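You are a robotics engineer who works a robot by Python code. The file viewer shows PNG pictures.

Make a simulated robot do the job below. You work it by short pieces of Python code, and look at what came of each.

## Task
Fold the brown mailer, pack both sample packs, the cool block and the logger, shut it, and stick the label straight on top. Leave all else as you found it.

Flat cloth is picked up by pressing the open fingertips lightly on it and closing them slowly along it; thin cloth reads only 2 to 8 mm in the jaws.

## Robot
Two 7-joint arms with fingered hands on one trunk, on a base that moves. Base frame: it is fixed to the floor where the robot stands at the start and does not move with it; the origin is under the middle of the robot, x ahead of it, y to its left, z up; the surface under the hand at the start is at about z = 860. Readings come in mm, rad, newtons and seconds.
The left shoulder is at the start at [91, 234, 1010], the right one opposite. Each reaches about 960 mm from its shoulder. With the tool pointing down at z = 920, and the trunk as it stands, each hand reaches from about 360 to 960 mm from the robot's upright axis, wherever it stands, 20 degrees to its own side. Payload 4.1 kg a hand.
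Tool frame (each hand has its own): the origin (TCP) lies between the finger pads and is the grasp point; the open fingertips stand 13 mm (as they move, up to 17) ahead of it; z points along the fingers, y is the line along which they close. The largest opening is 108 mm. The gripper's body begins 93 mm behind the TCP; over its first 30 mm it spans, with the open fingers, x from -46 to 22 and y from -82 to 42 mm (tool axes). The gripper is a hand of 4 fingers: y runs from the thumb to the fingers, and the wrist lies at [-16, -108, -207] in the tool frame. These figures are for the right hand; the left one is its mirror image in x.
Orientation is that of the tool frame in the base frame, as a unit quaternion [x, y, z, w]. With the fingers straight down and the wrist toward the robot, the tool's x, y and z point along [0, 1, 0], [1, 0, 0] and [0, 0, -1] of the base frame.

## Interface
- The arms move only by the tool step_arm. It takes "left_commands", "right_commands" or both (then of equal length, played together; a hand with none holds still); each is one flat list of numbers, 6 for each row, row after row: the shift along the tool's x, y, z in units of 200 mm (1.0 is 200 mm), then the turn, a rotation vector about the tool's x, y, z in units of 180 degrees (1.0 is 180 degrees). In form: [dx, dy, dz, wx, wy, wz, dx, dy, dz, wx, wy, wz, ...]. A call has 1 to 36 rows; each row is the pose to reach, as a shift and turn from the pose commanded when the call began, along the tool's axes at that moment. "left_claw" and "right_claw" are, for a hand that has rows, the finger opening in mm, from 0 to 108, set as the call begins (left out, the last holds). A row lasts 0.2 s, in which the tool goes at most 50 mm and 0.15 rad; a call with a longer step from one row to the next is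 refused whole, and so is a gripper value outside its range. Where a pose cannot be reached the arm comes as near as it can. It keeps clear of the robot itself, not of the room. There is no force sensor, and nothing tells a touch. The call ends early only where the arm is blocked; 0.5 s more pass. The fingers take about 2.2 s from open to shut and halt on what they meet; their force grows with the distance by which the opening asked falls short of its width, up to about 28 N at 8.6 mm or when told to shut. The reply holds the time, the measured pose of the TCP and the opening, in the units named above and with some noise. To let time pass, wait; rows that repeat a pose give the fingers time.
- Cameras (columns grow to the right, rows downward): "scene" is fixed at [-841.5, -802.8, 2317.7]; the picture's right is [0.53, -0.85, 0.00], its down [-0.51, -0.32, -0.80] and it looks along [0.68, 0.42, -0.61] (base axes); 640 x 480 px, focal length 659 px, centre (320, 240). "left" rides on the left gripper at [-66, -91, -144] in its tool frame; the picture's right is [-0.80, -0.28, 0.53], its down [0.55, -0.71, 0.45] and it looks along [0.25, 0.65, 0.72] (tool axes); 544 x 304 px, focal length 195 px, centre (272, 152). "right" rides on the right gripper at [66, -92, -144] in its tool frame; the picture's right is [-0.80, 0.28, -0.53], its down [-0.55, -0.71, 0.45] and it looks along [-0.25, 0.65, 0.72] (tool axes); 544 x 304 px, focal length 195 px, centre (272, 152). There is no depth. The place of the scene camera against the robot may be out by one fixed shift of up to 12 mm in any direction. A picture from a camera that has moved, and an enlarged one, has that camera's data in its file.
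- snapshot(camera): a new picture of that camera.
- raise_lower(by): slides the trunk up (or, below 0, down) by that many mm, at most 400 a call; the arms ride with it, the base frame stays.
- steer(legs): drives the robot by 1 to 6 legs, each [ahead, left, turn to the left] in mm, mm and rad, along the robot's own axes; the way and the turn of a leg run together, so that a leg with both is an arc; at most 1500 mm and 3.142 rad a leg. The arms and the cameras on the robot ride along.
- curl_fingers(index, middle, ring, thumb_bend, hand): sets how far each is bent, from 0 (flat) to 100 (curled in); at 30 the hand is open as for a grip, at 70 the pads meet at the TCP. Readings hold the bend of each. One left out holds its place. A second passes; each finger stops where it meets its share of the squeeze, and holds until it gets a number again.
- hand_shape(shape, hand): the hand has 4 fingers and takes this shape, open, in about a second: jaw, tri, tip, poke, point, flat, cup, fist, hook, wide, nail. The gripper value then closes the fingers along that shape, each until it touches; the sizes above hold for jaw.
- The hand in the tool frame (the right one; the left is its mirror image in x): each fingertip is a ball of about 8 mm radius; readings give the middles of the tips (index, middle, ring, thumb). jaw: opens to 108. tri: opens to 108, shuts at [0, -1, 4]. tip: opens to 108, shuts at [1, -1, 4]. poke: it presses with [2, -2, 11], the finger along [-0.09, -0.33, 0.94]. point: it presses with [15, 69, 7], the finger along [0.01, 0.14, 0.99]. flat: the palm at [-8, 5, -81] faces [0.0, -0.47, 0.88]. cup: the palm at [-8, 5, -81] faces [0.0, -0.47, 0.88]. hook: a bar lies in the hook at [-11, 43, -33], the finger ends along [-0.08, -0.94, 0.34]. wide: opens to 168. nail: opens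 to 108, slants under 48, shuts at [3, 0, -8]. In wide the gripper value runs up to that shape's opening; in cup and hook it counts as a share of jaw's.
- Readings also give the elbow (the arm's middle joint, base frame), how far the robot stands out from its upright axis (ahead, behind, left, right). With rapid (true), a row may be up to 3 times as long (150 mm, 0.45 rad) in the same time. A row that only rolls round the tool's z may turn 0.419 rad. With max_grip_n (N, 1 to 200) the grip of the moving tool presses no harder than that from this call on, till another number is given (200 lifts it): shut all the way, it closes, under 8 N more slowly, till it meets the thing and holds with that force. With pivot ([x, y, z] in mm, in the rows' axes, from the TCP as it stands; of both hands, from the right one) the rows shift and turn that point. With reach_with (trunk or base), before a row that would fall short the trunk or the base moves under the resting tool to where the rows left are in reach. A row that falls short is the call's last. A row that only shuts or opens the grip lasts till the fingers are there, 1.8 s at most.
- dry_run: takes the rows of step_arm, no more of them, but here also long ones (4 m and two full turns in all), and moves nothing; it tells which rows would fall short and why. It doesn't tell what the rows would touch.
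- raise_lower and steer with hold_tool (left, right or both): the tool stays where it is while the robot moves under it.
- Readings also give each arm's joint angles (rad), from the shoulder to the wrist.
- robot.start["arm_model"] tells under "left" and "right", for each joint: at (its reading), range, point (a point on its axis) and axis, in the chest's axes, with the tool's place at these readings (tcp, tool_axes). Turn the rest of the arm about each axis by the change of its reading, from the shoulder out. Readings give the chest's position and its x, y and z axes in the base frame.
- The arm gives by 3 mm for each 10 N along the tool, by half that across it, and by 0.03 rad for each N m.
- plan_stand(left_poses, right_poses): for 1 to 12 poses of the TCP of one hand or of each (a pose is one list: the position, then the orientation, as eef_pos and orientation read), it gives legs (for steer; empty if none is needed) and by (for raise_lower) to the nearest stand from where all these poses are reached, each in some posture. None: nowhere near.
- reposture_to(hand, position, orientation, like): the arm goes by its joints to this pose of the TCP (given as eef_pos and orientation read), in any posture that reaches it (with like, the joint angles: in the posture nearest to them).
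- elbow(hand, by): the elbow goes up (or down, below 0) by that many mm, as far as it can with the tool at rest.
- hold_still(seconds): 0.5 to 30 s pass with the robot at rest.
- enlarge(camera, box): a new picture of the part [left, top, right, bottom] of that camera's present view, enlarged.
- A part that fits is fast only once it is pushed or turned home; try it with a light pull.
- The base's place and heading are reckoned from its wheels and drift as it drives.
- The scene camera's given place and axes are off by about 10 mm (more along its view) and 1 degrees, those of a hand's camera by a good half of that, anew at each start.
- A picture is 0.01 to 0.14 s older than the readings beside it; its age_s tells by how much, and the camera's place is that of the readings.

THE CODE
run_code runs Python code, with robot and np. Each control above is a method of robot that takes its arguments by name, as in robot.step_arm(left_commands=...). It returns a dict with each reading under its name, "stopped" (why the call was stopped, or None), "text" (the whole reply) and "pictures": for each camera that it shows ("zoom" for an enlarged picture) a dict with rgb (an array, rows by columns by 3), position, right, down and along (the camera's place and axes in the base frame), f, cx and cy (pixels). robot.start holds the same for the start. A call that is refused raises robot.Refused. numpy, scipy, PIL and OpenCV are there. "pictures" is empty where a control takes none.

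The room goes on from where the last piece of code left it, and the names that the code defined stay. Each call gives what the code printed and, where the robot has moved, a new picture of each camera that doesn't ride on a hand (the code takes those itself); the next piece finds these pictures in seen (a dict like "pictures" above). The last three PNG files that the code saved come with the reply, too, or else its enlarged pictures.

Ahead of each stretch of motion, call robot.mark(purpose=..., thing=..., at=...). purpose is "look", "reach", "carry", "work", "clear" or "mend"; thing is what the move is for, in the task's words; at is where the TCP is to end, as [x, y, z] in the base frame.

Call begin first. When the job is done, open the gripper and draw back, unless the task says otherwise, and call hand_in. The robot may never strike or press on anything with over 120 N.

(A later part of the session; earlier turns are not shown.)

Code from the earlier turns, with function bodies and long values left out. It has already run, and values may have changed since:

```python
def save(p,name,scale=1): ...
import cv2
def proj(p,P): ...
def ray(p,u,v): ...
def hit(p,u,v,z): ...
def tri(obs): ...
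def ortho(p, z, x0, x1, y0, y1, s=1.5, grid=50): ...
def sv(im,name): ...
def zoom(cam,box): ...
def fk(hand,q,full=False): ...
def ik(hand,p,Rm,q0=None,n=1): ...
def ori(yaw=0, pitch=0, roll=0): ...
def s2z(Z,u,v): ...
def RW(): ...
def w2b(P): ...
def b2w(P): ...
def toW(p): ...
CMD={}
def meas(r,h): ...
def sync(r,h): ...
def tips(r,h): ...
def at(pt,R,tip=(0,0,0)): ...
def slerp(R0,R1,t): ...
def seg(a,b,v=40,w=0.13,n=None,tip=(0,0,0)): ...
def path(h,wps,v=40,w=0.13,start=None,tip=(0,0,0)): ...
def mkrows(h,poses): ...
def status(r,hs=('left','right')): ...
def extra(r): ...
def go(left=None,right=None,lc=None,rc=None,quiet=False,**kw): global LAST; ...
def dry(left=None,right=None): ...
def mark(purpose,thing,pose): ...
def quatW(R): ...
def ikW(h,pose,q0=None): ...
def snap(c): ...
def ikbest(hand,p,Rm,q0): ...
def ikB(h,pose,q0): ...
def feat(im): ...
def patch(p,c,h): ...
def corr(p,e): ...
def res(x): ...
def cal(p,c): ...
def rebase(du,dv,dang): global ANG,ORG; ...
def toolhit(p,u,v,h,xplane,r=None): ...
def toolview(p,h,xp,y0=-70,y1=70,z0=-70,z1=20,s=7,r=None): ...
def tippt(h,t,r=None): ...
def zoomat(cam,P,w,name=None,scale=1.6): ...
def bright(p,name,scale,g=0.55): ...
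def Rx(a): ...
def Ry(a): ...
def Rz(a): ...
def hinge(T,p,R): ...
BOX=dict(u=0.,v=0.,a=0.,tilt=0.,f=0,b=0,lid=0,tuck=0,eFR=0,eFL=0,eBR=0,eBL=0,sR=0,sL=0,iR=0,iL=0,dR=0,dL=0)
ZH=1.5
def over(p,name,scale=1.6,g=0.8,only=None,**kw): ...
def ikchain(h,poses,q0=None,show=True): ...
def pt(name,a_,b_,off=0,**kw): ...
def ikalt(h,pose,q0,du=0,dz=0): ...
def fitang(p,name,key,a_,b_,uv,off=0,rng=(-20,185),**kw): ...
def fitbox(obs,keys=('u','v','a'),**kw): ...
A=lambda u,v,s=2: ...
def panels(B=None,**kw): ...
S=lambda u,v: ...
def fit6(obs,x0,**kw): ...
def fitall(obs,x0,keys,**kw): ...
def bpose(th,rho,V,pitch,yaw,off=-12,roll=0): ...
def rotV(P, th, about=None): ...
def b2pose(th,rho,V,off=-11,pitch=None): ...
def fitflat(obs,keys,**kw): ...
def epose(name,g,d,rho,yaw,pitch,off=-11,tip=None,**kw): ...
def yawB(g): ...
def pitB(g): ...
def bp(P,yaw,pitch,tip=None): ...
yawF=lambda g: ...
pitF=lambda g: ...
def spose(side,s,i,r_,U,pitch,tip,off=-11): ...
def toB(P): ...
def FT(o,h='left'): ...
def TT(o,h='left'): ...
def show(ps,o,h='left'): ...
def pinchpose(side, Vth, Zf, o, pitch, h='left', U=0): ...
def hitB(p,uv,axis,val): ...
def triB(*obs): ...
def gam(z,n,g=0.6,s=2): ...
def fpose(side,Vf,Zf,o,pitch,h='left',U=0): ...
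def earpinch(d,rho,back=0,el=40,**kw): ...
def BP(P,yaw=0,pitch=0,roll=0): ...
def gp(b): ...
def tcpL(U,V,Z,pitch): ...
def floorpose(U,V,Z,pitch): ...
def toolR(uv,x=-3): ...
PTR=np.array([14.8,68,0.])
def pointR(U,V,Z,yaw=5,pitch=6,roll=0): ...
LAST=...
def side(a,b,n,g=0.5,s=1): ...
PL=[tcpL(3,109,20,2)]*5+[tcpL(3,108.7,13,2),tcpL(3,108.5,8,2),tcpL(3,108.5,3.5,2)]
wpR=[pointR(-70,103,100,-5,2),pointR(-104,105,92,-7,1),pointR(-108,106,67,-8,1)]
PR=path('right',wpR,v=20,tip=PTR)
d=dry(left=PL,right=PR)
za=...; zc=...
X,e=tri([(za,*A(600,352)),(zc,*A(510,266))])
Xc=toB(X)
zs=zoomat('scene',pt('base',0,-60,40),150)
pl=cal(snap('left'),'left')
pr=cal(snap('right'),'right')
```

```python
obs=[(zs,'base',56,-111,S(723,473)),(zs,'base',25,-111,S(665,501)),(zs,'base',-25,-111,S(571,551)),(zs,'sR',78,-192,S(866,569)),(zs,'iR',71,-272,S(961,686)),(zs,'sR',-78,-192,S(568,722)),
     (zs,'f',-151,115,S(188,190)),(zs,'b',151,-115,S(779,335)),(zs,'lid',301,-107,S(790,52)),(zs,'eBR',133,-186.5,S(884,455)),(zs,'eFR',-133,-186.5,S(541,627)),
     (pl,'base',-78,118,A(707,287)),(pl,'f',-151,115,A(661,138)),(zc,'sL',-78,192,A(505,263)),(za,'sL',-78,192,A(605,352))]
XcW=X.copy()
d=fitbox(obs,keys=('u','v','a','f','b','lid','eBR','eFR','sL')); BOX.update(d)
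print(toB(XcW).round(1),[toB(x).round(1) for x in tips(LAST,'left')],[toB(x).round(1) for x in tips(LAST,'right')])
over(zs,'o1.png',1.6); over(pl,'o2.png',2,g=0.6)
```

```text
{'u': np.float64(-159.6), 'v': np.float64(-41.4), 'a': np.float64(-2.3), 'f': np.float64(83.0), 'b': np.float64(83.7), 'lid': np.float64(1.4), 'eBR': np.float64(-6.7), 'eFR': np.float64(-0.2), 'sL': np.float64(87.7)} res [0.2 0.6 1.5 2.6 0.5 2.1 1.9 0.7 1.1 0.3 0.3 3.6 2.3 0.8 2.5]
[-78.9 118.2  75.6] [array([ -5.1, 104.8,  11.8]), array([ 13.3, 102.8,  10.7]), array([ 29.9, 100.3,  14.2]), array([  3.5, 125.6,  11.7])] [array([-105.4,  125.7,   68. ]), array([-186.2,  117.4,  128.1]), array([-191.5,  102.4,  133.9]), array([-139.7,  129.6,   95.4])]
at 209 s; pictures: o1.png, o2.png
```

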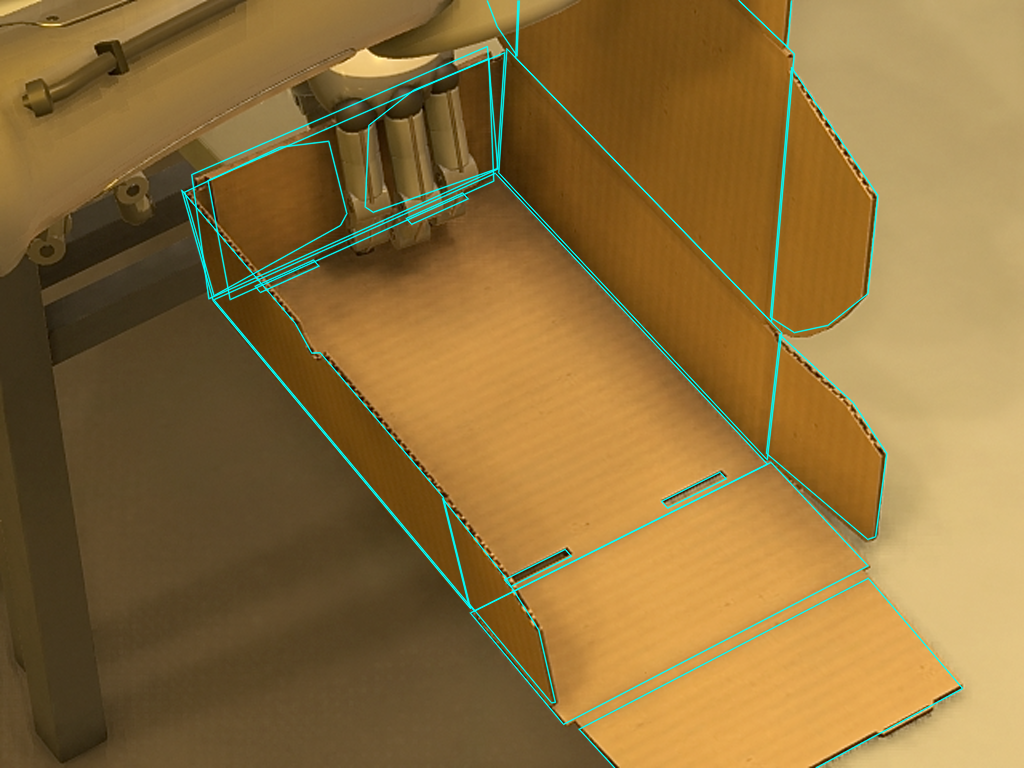

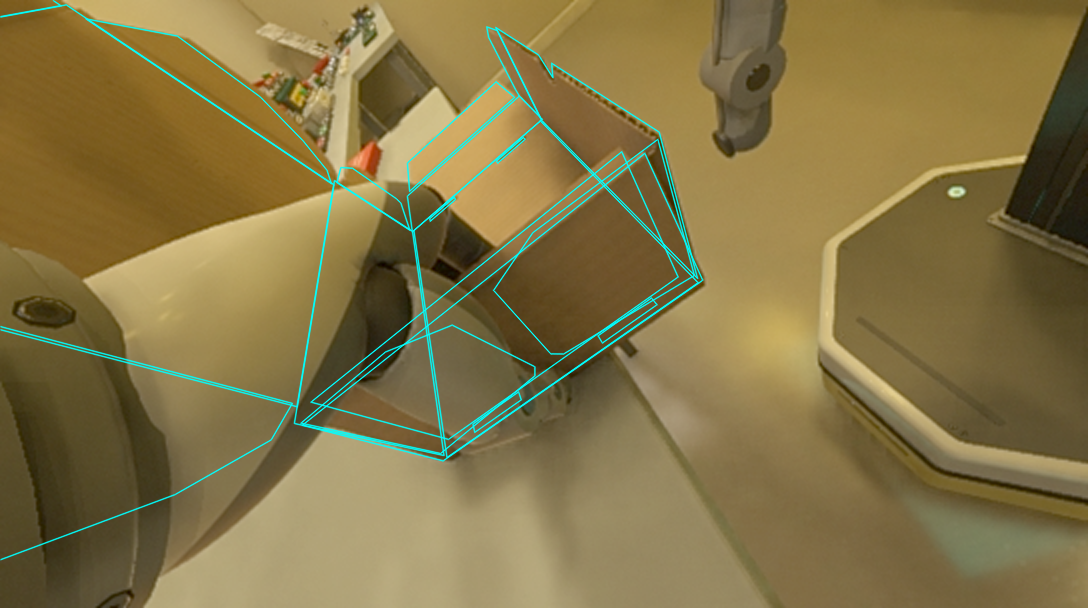

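```python
BOX.update(sL=90)
ub=Rz(BOX['a'])@np.array([1,0,0.]); vb=Rz(BOX['a'])@np.array([0,1,0.])
PR=[pointR(U,V,Z,y,1) for U,V,Z,y in((-103,118,66,-10),(-97,115,66,-9),(-92,114.5,66,-9),(-88,114.5,66,-9),(-85,114.5,66,-9),(-84,114.5,66,-9))]
d=dry(right=PR)
if 'every row' in d['text']:
    mark('work','mailer front wall',PR[-1])
    r=go(right=PR)
    print([toB(x).round(1) for x in tips(LAST,'left')],[toB(x).round(1) for x in tips(LAST,'right')])
    zc=zoomat('left',pt('base',-80,114,72),90); gam(zc,'zc.png',0.5)
    za=zoomat('right',pt('base',-75,114,70),70); gam(za,'za.png',0.5)
```

```text
dry: every row is in reach
right fingertips at the last pose, as now bent (base frame): [[267.0, 282.0, 927.0], [188.0, 299.0, 987.0], [178.0, 287.0, 993.0], [236.0, 296.0, 955.0]]
>> right joints allow a turn about the tool's z of: [0.349, -3.491]
t 210.6 stopped None
right pos [-308.9   76.4   64.2] err [-0.4  1.2 -0.6] rot [-0.2  0.2  0.2] open 103.5 q [ 1.52  0.19 -1.88  2.38  0.81 -1.85  2.76]
   tips tool [[15.3, 66.5, 1.4], [-11.0, -9.1, -61.3], [-26.8, -11.0, -67.0], [11.0, 33.2, -28.1]] 
   tips W [[-240.7, 78.6, 63.7], [-320.8, 67.8, 125.4], [-325.8, 52.7, 131.1], [-274.6, 81.0, 92.7]]
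[array([ -5. , 104.9,  11.8]), array([ 13.4, 102.8,  10.7]), array([ 30. , 100.3,  14.2]), array([  3.6, 125.6,  11.7])] [array([-85.9, 116.6,  63.7]), array([-165.5,  102.5,  125.4]), array([-169.8,   87.2,  131.1]), array([-119.8,  117.6,   92.7])]
at 211 s; pictures: scene, zc.png, za.png
```

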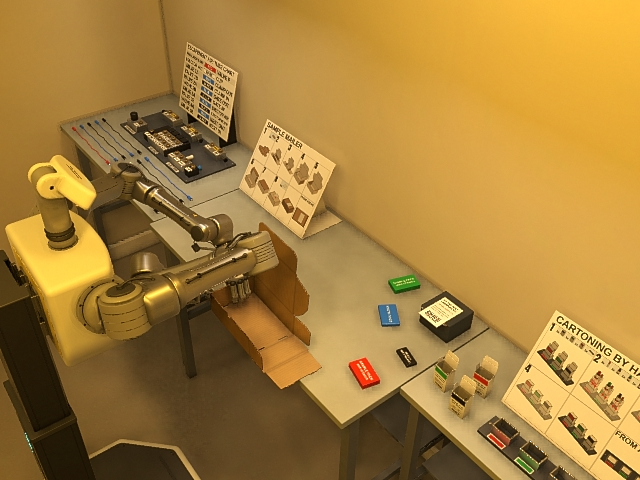

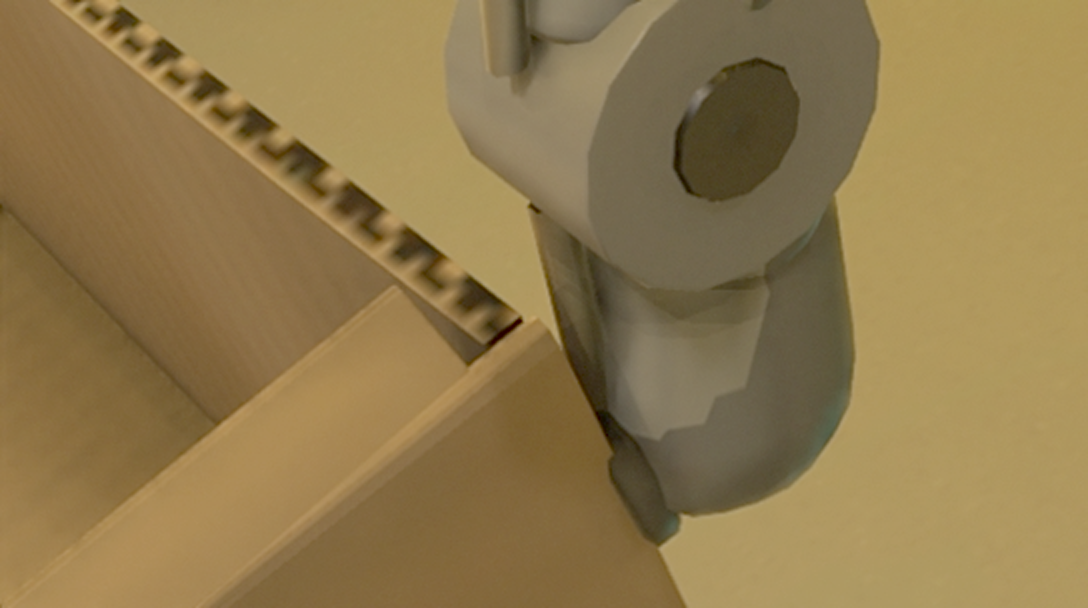

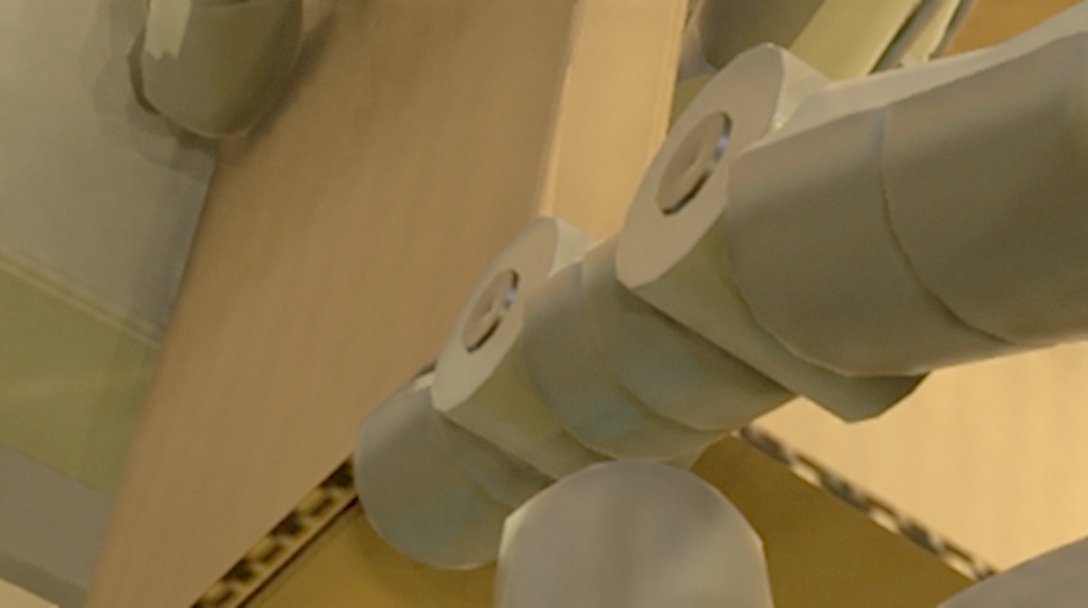

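```python
BOX.update(f=90.3)
# coarse point cloud of the right hand in the point shape (tool frame), with radii
HP_point=np.array([[15,68,0,9],[14,64,-25,10],[13,58,-50,11],[12,48,-75,13],[-10,45,-75,13],[-30,42,-78,13],[-10,35,-35,11],[-28,33,-40,11],[-10,5,-40,11],[-28,3,-45,11],
  [11,33,-28,9],[12,10,-32,11],[8,-20,-50,13],[0,-30,-80,18],[5,20,-100,20],[-28,20,-100,20],[-10,-10,-125,30],[-14,-50,-150,36],[-16,-108,-207,55],[66,-92,-144,22],[30,-75,-160,14]],float)
def clear(poses,HP,h='right',names=None,**kw):
    PN=panels(**kw); res={}
    H=HP.copy()
    if h=='left': H[:,0]*=-1
    for k,ps in enumerate(poses):
        X=ps[0]+H[:,:3]@ps[1].T
        for n,(T,P) in PN.items():
            if n.startswith('slot') or (names and n not in names): continue
            L=(X-T[:3,3])@T[:3,:3]; poly=P[:,:2].astype(np.float32)
            for j in range(len(L)):
                s=cv2.pointPolygonTest(poly,(float(L[j,0]),float(L[j,1])),True)
                dd=np.hypot(max(0,-s),L[j,2]-ZH)-1.5-H[j,3]
                if n not in res or dd<res[n][0]: res[n]=(round(dd,1),k,j)
        dd=(X[:,2]-H[:,3]); j=dd.argmin()
        if 'table' not in res or dd[j]<res['table'][0]: res['table']=(round(dd[j],1),k,int(j))
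    return {n:(float(v[0]),v[1],v[2]) for n,v in res.items() if v[0]<25}
wpR=[pointR(-96,112,72,-9,1),pointR(-90,95,100,-6,-1),pointR(-55,55,106,2,-6),pointR(-5,5,104,20,-4),pointR(25,-55,102,45,8,3),pointR(45,-135,100,70,20,6),pointR(70,-190,96,88,28,9),pointR(108,-186,88,96,30,10),pointR(110,-110,72,98,30,10),pointR(104,-55,68,98,30,10)]
PR=path('right',wpR,v=48,w=0.145); print(len(PR))
print(clear(PR[2:],HP_point))
print(clear([pointR(87,-55,68,98,30,10)],HP_point,b=90))
qs=ikchain('right',PR[1::3]+[pointR(85,-55,68,98,30,10)])
d=dry(right=PR)
```

```text
24
{'f': (15.3, 0, 0), 'b': (9.0, 21, 0), 'lid': (10.2, 21, 0), 'eBR': (11.3, 18, 0), 'dR': (11.8, 11, 5)}
{'b': (-0.7, 0, 0), 'lid': (3.2, 0, 0), 'eBR': (14.1, 0, 11), 'dR': (16.3, 0, 10)}
   [-315.   52.  101.] e0 margin 0.01 j4 [ 1.64  0.29 -1.89  2.5   0.85 -1.75  2.77]
   [-262.  -23.  112.] e1 margin 0.00 j4 [ 2.08  0.46 -2.44  2.51  0.45 -1.01  2.78]
   [-213.  -92.  104.] e0 margin 0.06 j4 [ 1.66  0.98 -2.25  2.45  0.19 -0.94  2.01]
   [-176. -154.   92.] e0 margin 0.32 j4 [ 1.51  1.25 -2.22  2.19 -0.33 -0.37  1.94]
   [-142. -220.   79.] e0 margin 0.64 j4 [ 1.03  1.36 -1.69  1.87 -0.12  0.31  1.34]
   [-102. -277.   66.] e0 margin 0.87 j3 [ 1.03  1.19 -1.7   1.33 -0.05  1.02  1.12]
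   [ -41. -288.   52.] e0 margin 0.31 j6 [ 1.14  0.74 -2.19  0.5   0.34  1.7   0.93]
   [ -36. -184.   34.] e0 margin 0.42 j3 [ 1.21  0.68 -2.15  0.71  0.3   1.47  0.95]
   [ -57. -156.   32.] e0 margin 0.45 j3 [ 1.24  0.74 -2.11  0.93  0.27  1.31  0.93]
dry: right hand would fall short: row 4, 5 (row 4: joint 4, 6 at its end (1 is at the shoulder); short by 33.0 mm and 0.087 rad; another posture of the arm reaches the last pose; with reach_with the robot looks for a place from which the rows are in reach)
right fingertips at the last pose, as now bent (base frame): [[377.0, 52.0, 927.0], [390.0, -46.0, 939.0], [405.0, -54.0, 940.0], [376.0, 9.0, 936.0]]
at 211 s; pictures: scene
```

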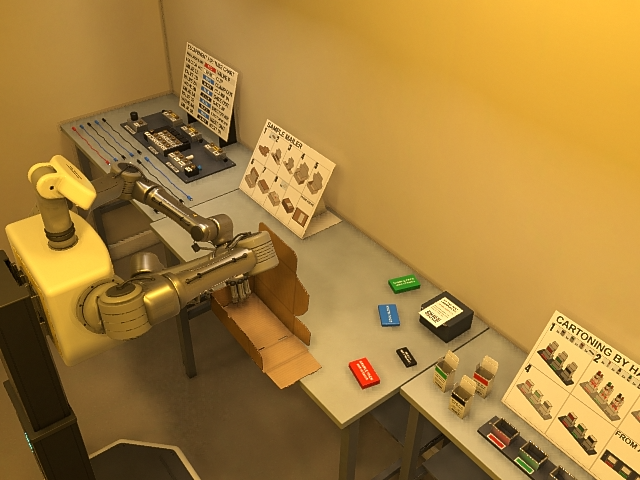

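```python
wpR=[pointR(-96,112,74,-9,0),pointR(-88,108,100,-8,-3),pointR(-52,86,104,-4,-9),pointR(-18,36,100,6,-15),pointR(12,-20,98,26,-9),pointR(28,-78,100,52,7,3),pointR(45,-140,100,74,21,6),pointR(70,-185,96,88,28,9),pointR(106,-178,88,95,30,10),pointR(109,-110,72,97,30,10),pointR(104,-55,68,97,30,10)]
PR=path('right',wpR,v=48,w=0.145); print(len(PR))
print(clear(PR[2:],HP_point))
qs=ikchain('right',PR[1::3])
d=dry(right=PR)
```

```text
24
{'b': (9.0, 21, 0), 'lid': (10.2, 21, 0), 'iL': (24.4, 0, 0), 'eBR': (10.1, 18, 0), 'dR': (9.7, 12, 5)}
   [-313.   68.  104.] e0 margin 0.06 j4 [ 1.63  0.27 -1.83  2.46  0.92 -1.73  2.76]
   [-241.  -24.  118.] e0 margin 0.07 j4 [ 1.19  0.72 -1.41  2.44  0.86 -1.66  1.86]
   [-204. -102.  109.] e0 margin 0.08 j4 [ 0.65  0.76 -0.89  2.43  0.65 -1.67  0.99]
   [-176. -162.   95.] e0 margin 0.17 j4 [ 0.24  0.43 -0.24  2.35  0.75 -1.66  0.03]
   [-147. -214.   83.] e0 margin 0.41 j4 [ 0.23  0.47  0.03  2.11  1.22 -1.57 -0.48]
   [-113. -261.   70.] e0 margin 0.35 j6 [ 0.37  0.56  0.1   1.69  1.61 -1.66 -0.9 ]
   [ -44. -280.   52.] e0 margin 0.32 j6 [ 0.91  0.76 -0.69  0.76  2.26 -1.69 -1.57]
   [ -37. -184.   34.] e0 margin 0.47 j6 [ 0.91  0.66 -0.73  0.89  2.23 -1.54 -1.49]
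dry: every row is in reach
right fingertips at the last pose, as now bent (base frame): [[377.0, 52.0, 927.0], [388.0, -47.0, 939.0], [404.0, -55.0, 940.0], [375.0, 9.0, 936.0]]
at 211 s; pictures: scene
```

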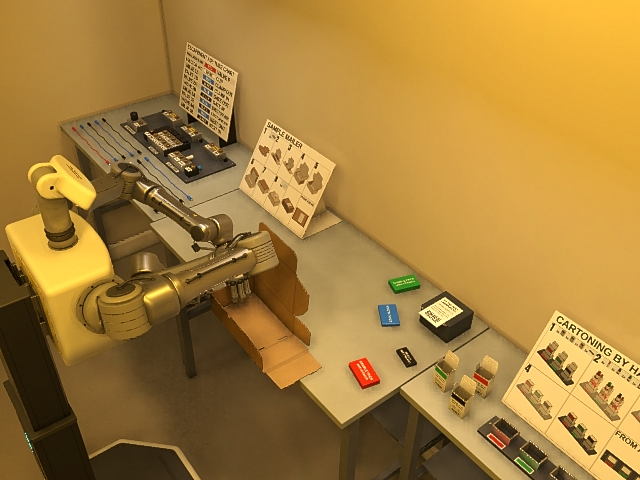

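```python
PR2=PR+[pointR(U,-55,68,97,30,10) for U in(97,92,88.5)]
mark('work','mailer back wall',PR2[-1])
r=go(right=PR2)
print([toB(x).round(1) for x in tips(LAST,'left')],[toB(x).round(1) for x in tips(LAST,'right')])
zc=zoomat('left',pt('base',-80,114,72),90); gam(zc,'zc.png',0.5)
S0=snap('scene'); z=zoomat('scene',pt('base',66,108,55),56); gam(z,'z3.png',0.6,1.6)
pr=cal(snap('right'),'right'); over(pr,'o3.png',2,g=0.7,b=90)
```

```text
>> right joints allow a turn about the tool's z of: [4.712, -0.698]
t 217.3 stopped None
right pos [ -53.4 -156.6   32.2] err [ 0.8 -0.4  0.4] rot [-0.2  0.1 -0. ] open 103.5 q [ 1.24  0.76 -2.09  0.97  0.26  1.27  0.94]
   tips tool [[14.5, 67.1, 0.8], [-11.0, -9.1, -61.3], [-26.8, -11.0, -67.0], [11.0, 33.2, -28.1]] 
   tips W [[-72.4, -100.6, 67.1], [-28.9, -191.6, 78.4], [-12.2, -193.4, 79.9], [-60.4, -143.0, 74.4]]
[array([ -4.8, 104.3,  12.2]), array([ 13.9, 104.2,  11.9]), array([30.2, 99.7, 14.5]), array([  4.1, 123.9,  11.7])] [array([ 89.6, -55.6,  67.1]), array([ 136.7, -144.8,   78.4]), array([ 153.5, -145.8,   79.9]), array([103.3, -97.5,  74.4])]
at 217 s; pictures: scene, zc.png, z3.png, o3.png
```

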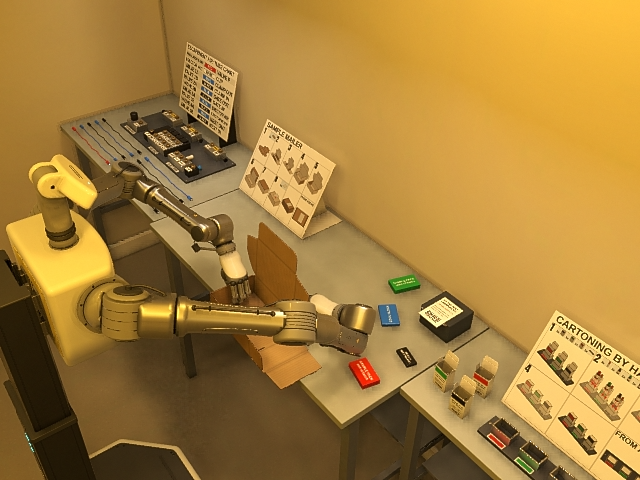

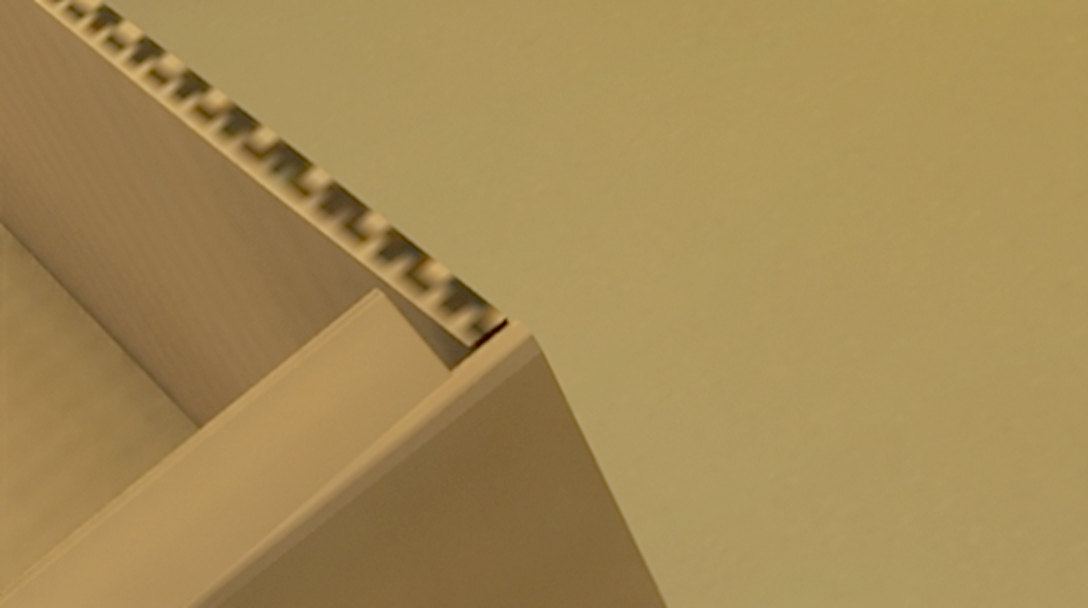

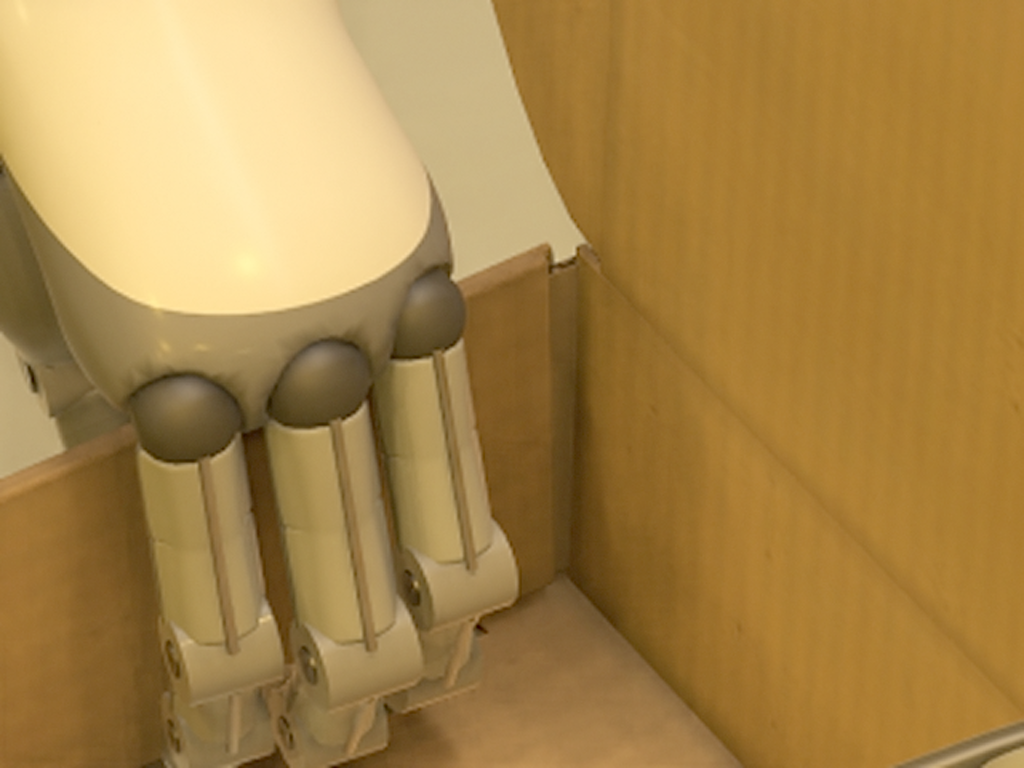

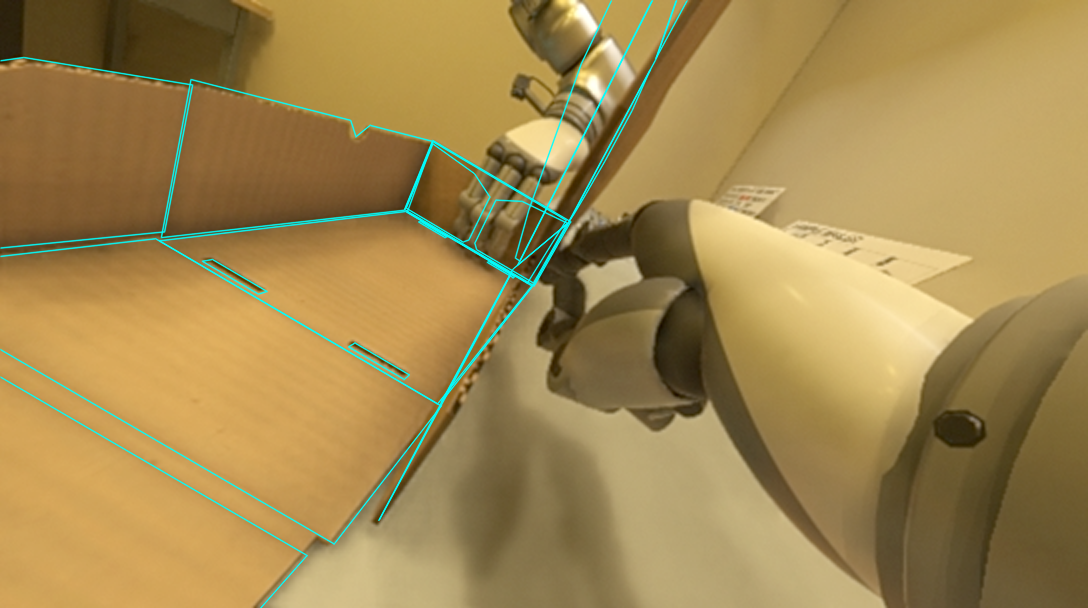

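```python
PR=[pointR(U,-55,68,97,30,10) for U in(85.5,83.3)]
mark('work','mailer back wall',PR[-1])
r=go(right=PR)
print([toB(x).round(1) for x in tips(LAST,'right')])
S0=snap('scene'); z=zoomat('scene',pt('base',66,108,55),56); gam(z,'z3.png',0.6,1.6)
z=zoomat('right',pt('base',70,108,50),60); gam(z,'z1.png',0.5)
zs=zoomat('scene',pt('base',0,-20,40),150); over(zs,'o1.png',1.6,b=90)
```

```text
>> right joints allow a turn about the tool's z of: [4.538, -0.873]
t 218.2 stopped None
right pos [ -58.9 -157.6   31.5] err [ 0.5 -1.6 -0.3] rot [-0.2  0.1 -0.1] open 103.5 q [ 1.24  0.78 -2.09  1.    0.25  1.25  0.94]
   tips tool [[14.5, 67.1, 0.8], [-11.0, -9.1, -61.3], [-26.8, -11.0, -67.0], [11.0, 33.2, -28.1]] 
   tips W [[-77.7, -101.5, 66.4], [-34.4, -192.7, 77.7], [-17.7, -194.4, 79.2], [-65.8, -144.0, 73.7]]
[array([ 84.3, -56.7,  66.4]), array([ 131.2, -146.1,   77.7]), array([ 148. , -147.1,   79.2]), array([ 97.9, -98.7,  73.7])]
at 218 s; pictures: scene, z3.png, z1.png, o1.png
```

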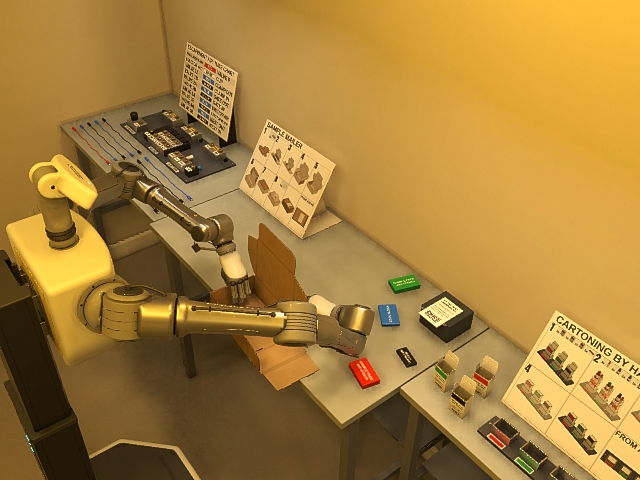

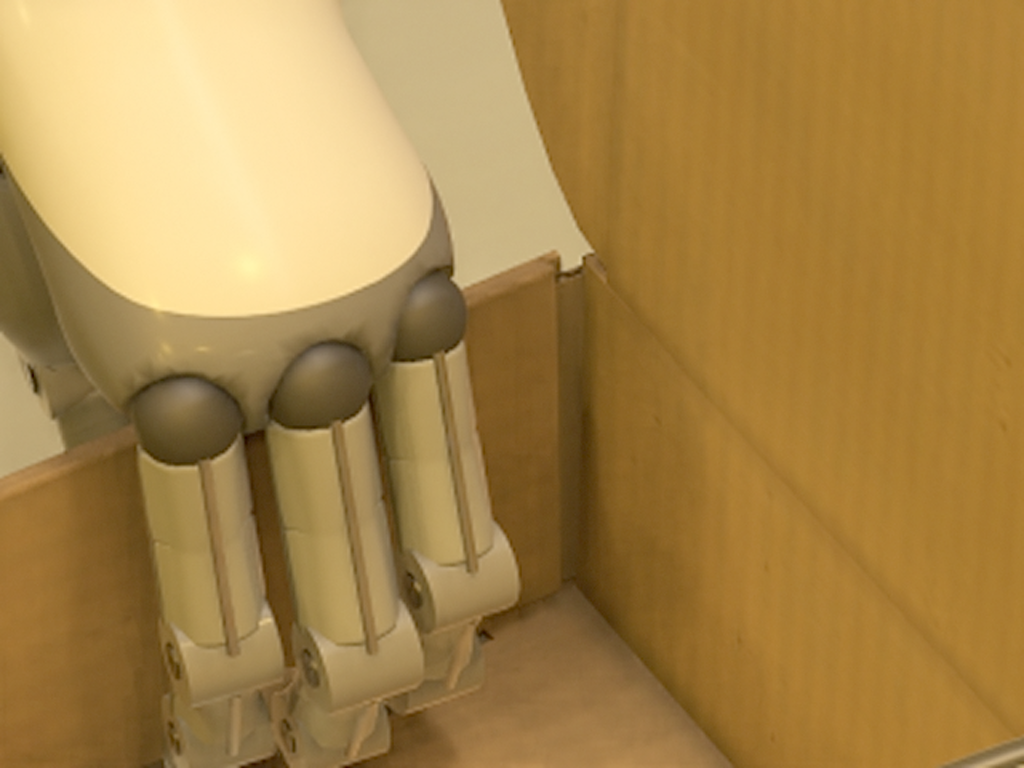

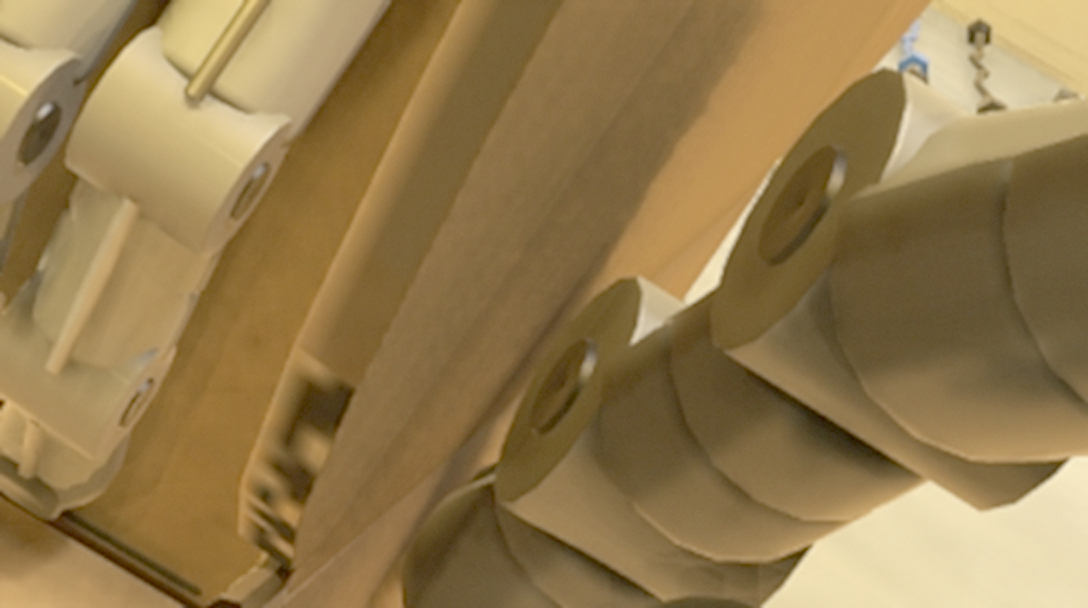

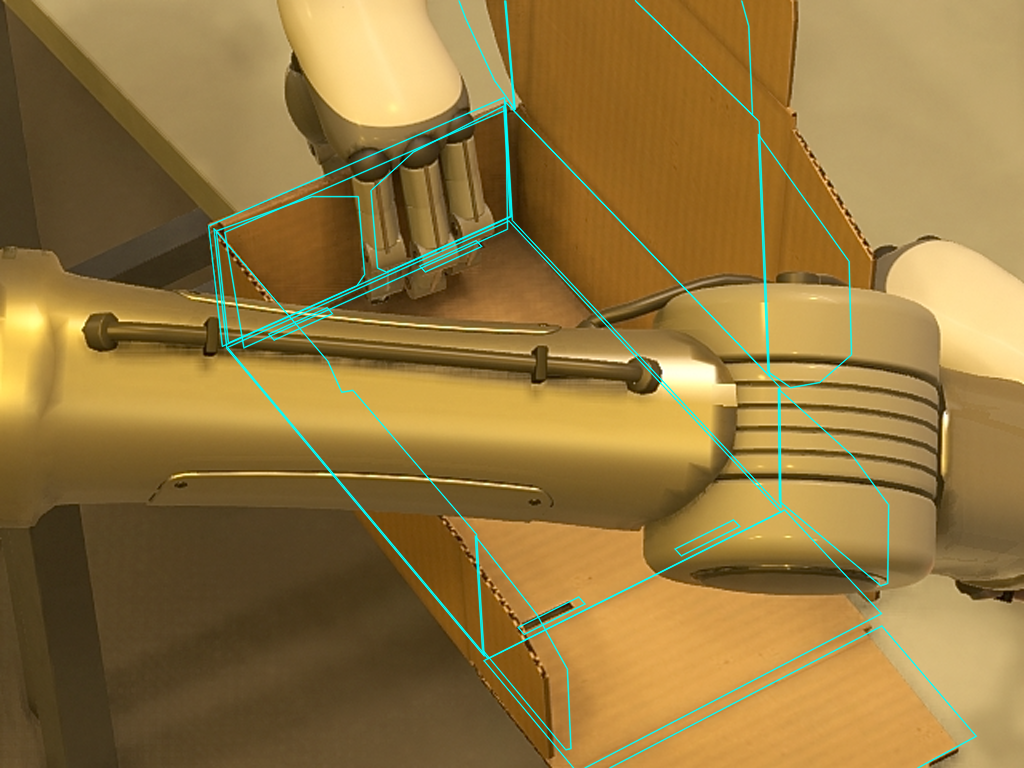

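```python
PL=[CMD['left']]*8
PR=[CMD['right']]*4+[pointR(U,-53,68,97,30,10) for U in(82,80.5,79.5,79.5)]
mark('work','mailer back wall',PR[-1])
r=go(left=PL,right=PR,max_grip_n=7)
print([toB(x).round(1) for x in tips(LAST,'left')],[toB(x).round(1) for x in tips(LAST,'right')])
S0=snap('scene'); z=zoomat('scene',pt('base',66,108,55),56); gam(z,'z3.png',0.6,1.6)
zc=zoomat('left',pt('base',-80,114,72),90); gam(zc,'zc.png',0.5)
zs=zoomat('scene',pt('base',0,-20,40),150); over(zs,'o1.png',1.6,b=90)
```

```text
>> left joints allow a turn about the tool's z of: [3.142, -2.269]
>> right joints allow a turn about the tool's z of: [4.538, -4.538]
t 220.3 stopped None
left pos [-150.8   74.8   12.6] err [-0.3 -2.3  9.1] rot [-0.9  0.   0.2] open 15.1 q [ 1.    0.88 -1.32  1.97  1.53 -0.74 -0.55]
   tips tool [[-8.5, 12.4, 2.4], [10.1, 14.5, 3.2], [27.0, 14.0, 0.4], [-0.8, -7.9, 1.3]] 
   tips W [[-160.7, 63.4, 10.8], [-142.4, 59.2, 10.2], [-125.6, 57.9, 13.0], [-150.7, 82.7, 10.9]]
right pos [ -63.6 -154.4   33.2] err [-0.4 -0.5  1.4] rot [-0.2  0.2  0. ] open 103.5 q [ 1.24  0.79 -2.08  1.03  0.25  1.23  0.94]
   tips tool [[14.7, 68.9, -0.7], [-11.0, -9.1, -61.3], [-26.8, -11.0, -67.0], [11.0, 33.2, -28.1]] 
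   tips W [[-82.5, -97.5, 70.3], [-38.9, -189.4, 79.3], [-22.2, -191.1, 80.8], [-70.5, -140.8, 75.4]]
[array([ -5.3, 104.6,  10.8]), array([ 13.1, 101.2,  10.2]), array([ 30. , 100.6,  13. ]), array([  3.8, 124.4,  10.9])] [array([ 79.4, -52.9,  70.3]), array([ 126.6, -143. ,   79.3]), array([ 143.4, -144. ,   80.8]), array([ 93.1, -95.7,  75.4])]
at 220 s; pictures: scene, z3.png, zc.png, o1.png
```

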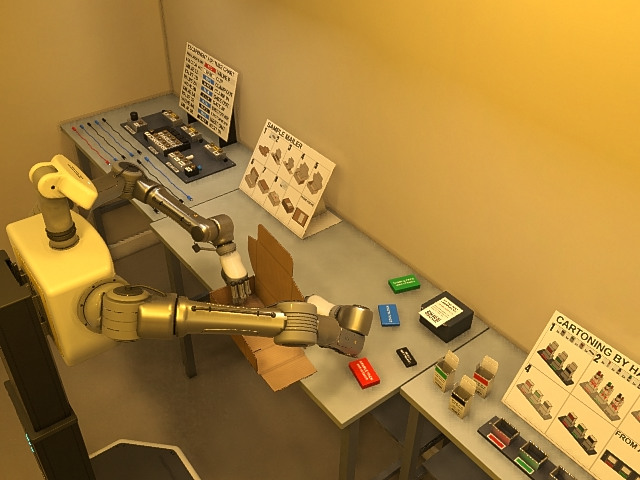

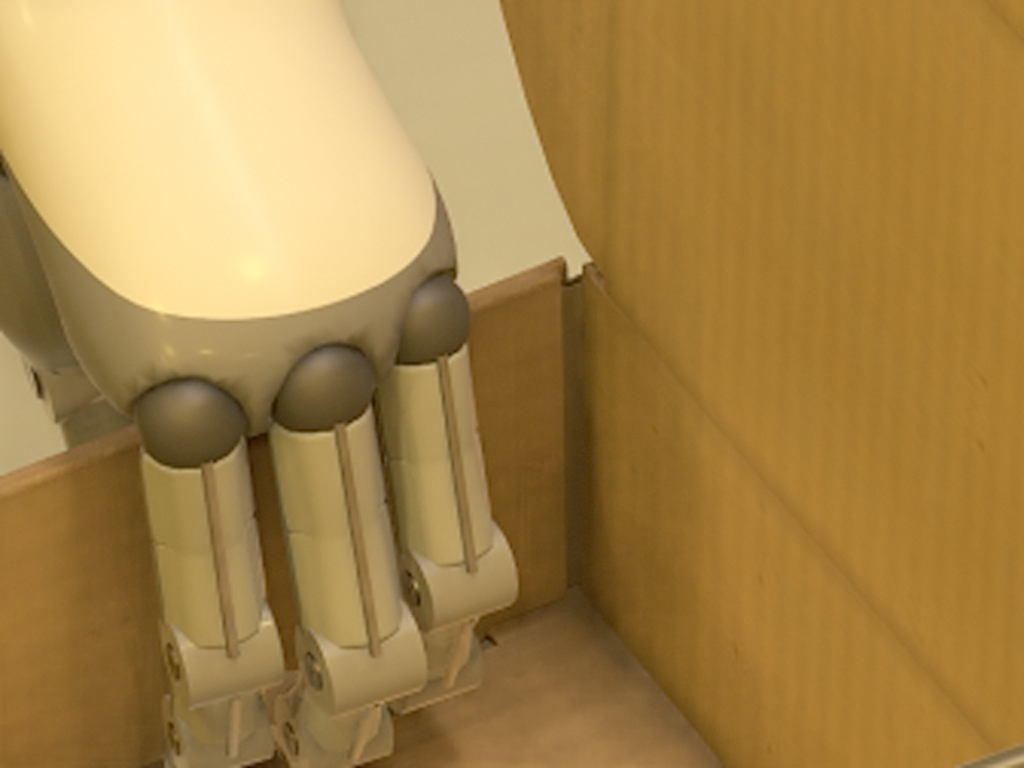

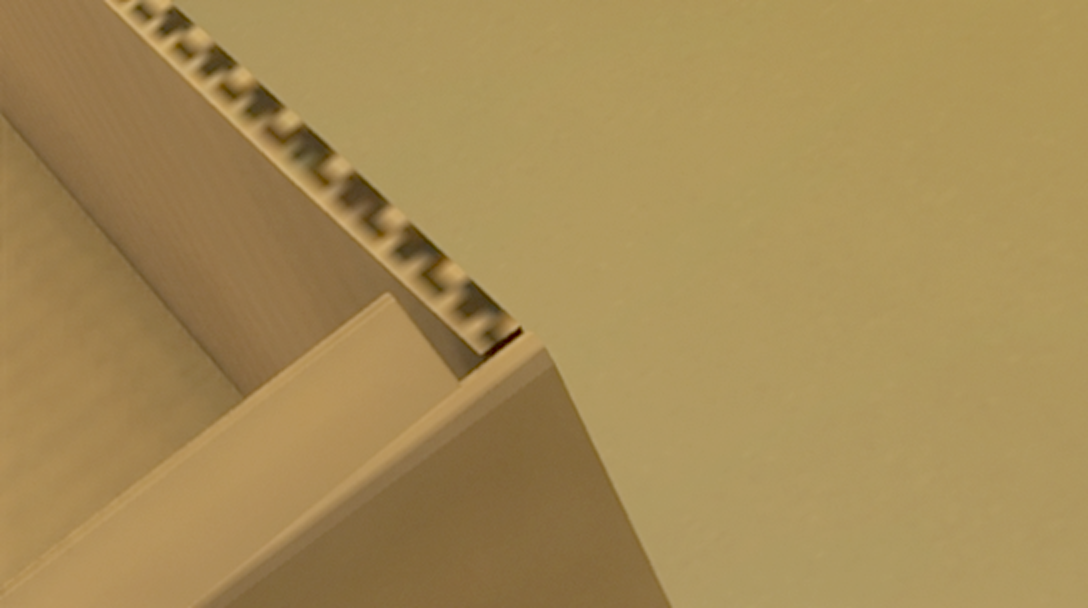

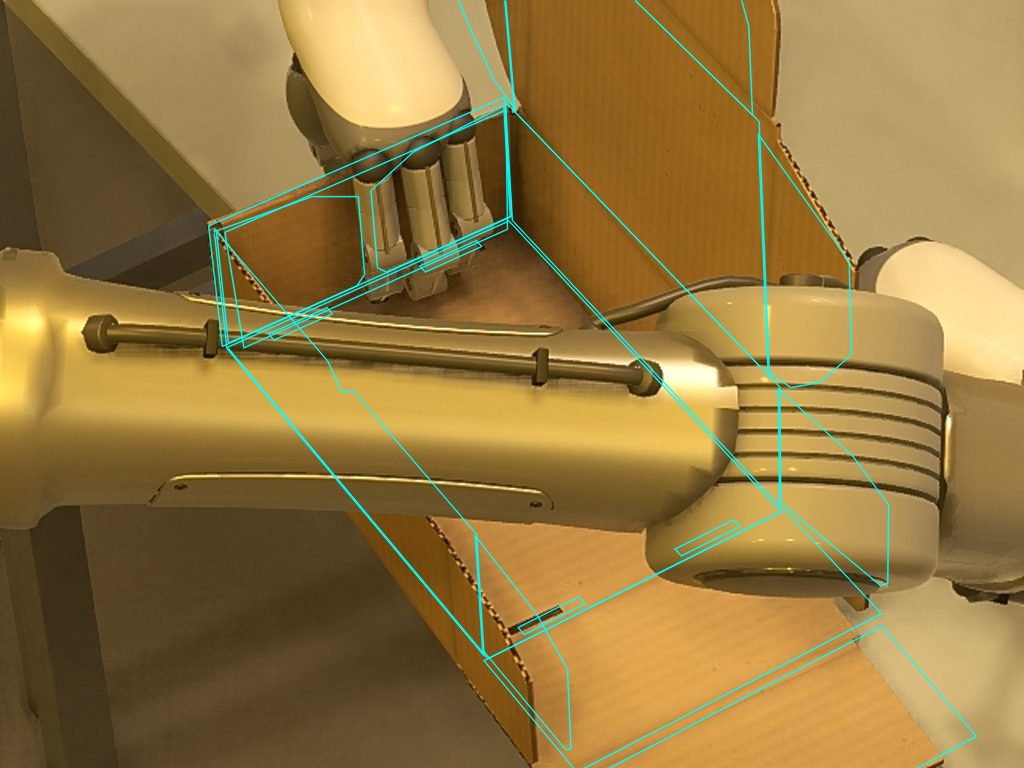

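```python
cl=CMD['left']
PL=[(cl[0]+[0,0,-3],cl[1]),(cl[0]+[0,0,-5],cl[1])]
PR=[pointR(U,V,Z,97,30,10) for U,V,Z in((85,-50,72),(88,-34,86),(87,-15,100),(83,-15,100),(80,-15,100),(77.5,-15,100),(76.5,-15,100))]
print(clear(PR[2:3],HP_point,u=BOX['u']-5,a=BOX['a']-2.7,b=87.7))
d=dry(left=PL,right=PR)
if 'every row' in d['text']:
    mark('work','mailer back wall',PR[-1])
    r=go(left=PL,right=PR)
    print([toB(x).round(1) for x in tips(LAST,'left')],[toB(x).round(1) for x in tips(LAST,'right')])
    S0=snap('scene'); z=zoomat('scene',pt('base',66,108,55),56); gam(z,'z3.png',0.6,1.6)
    zc=zoomat('left',pt('base',-80,114,72),90); gam(zc,'zc.png',0.5)
    zs=zoomat('scene',pt('base',0,-20,40),150); over(zs,'o1.png',1.6,b=90)
```

```text
{'b': (15.3, 0, 0), 'lid': (1.5, 0, 0)}
dry: every row is in reach
left fingertips at the last pose, as now bent (base frame): [[338.0, 243.0, 858.0], [353.0, 234.0, 857.0], [369.0, 227.0, 860.0], [354.0, 260.0, 857.0]]
right fingertips at the last pose, as now bent (base frame): [[368.0, 101.0, 962.0], [378.0, 1.0, 971.0], [393.0, -8.0, 972.0], [365.0, 56.0, 968.0]]
>> left joints allow a turn about the tool's z of: [3.142, -2.269]
>> right joints allow a turn about the tool's z of: [4.538, -4.538]
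t 222.2 stopped None
left pos [-151.    74.8   13.3] err [-0.5 -2.4 14.8] rot [-1.3 -0.   0.3] open 15.6 q [ 1.    0.89 -1.32  1.97  1.53 -0.74 -0.55]
   tips tool [[-7.9, 12.1, 1.9], [10.0, 13.1, 1.7], [27.0, 14.0, 0.4], [-1.1, -8.5, 1.3]] 
   tips W [[-160.2, 63.5, 12.1], [-142.5, 60.6, 12.4], [-125.7, 57.9, 13.8], [-151.2, 83.2, 11.5]]
right pos [ -64.4 -116.2   64.4] err [ 0.2 -0.5  0.6] rot [-0.3  0.1 -0.1] open 103.5 q [ 1.33  0.81 -2.08  1.18  0.26  1.13  0.97]
   tips tool [[14.6, 67.6, 0.3], [-11.0, -9.1, -61.3], [-26.8, -11.0, -67.0], [11.0, 33.2, -28.1]] 
   tips W [[-83.3, -59.9, 99.8], [-39.9, -151.2, 110.6], [-23.2, -153.0, 112.2], [-71.3, -102.5, 106.6]]
[array([ -4.8, 104.8,  12.1]), array([ 12.9, 102.6,  12.4]), array([ 29.8, 100.6,  13.8]), array([  3.4, 124.9,  11.5])] [array([ 77.1, -15.4,  99.8]), array([ 124.1, -104.9,  110.6]), array([ 140.9, -105.9,  112.2]), array([ 90.7, -57.5, 106.6])]
at 222 s; pictures: scene, z3.png, zc.png, o1.png
```

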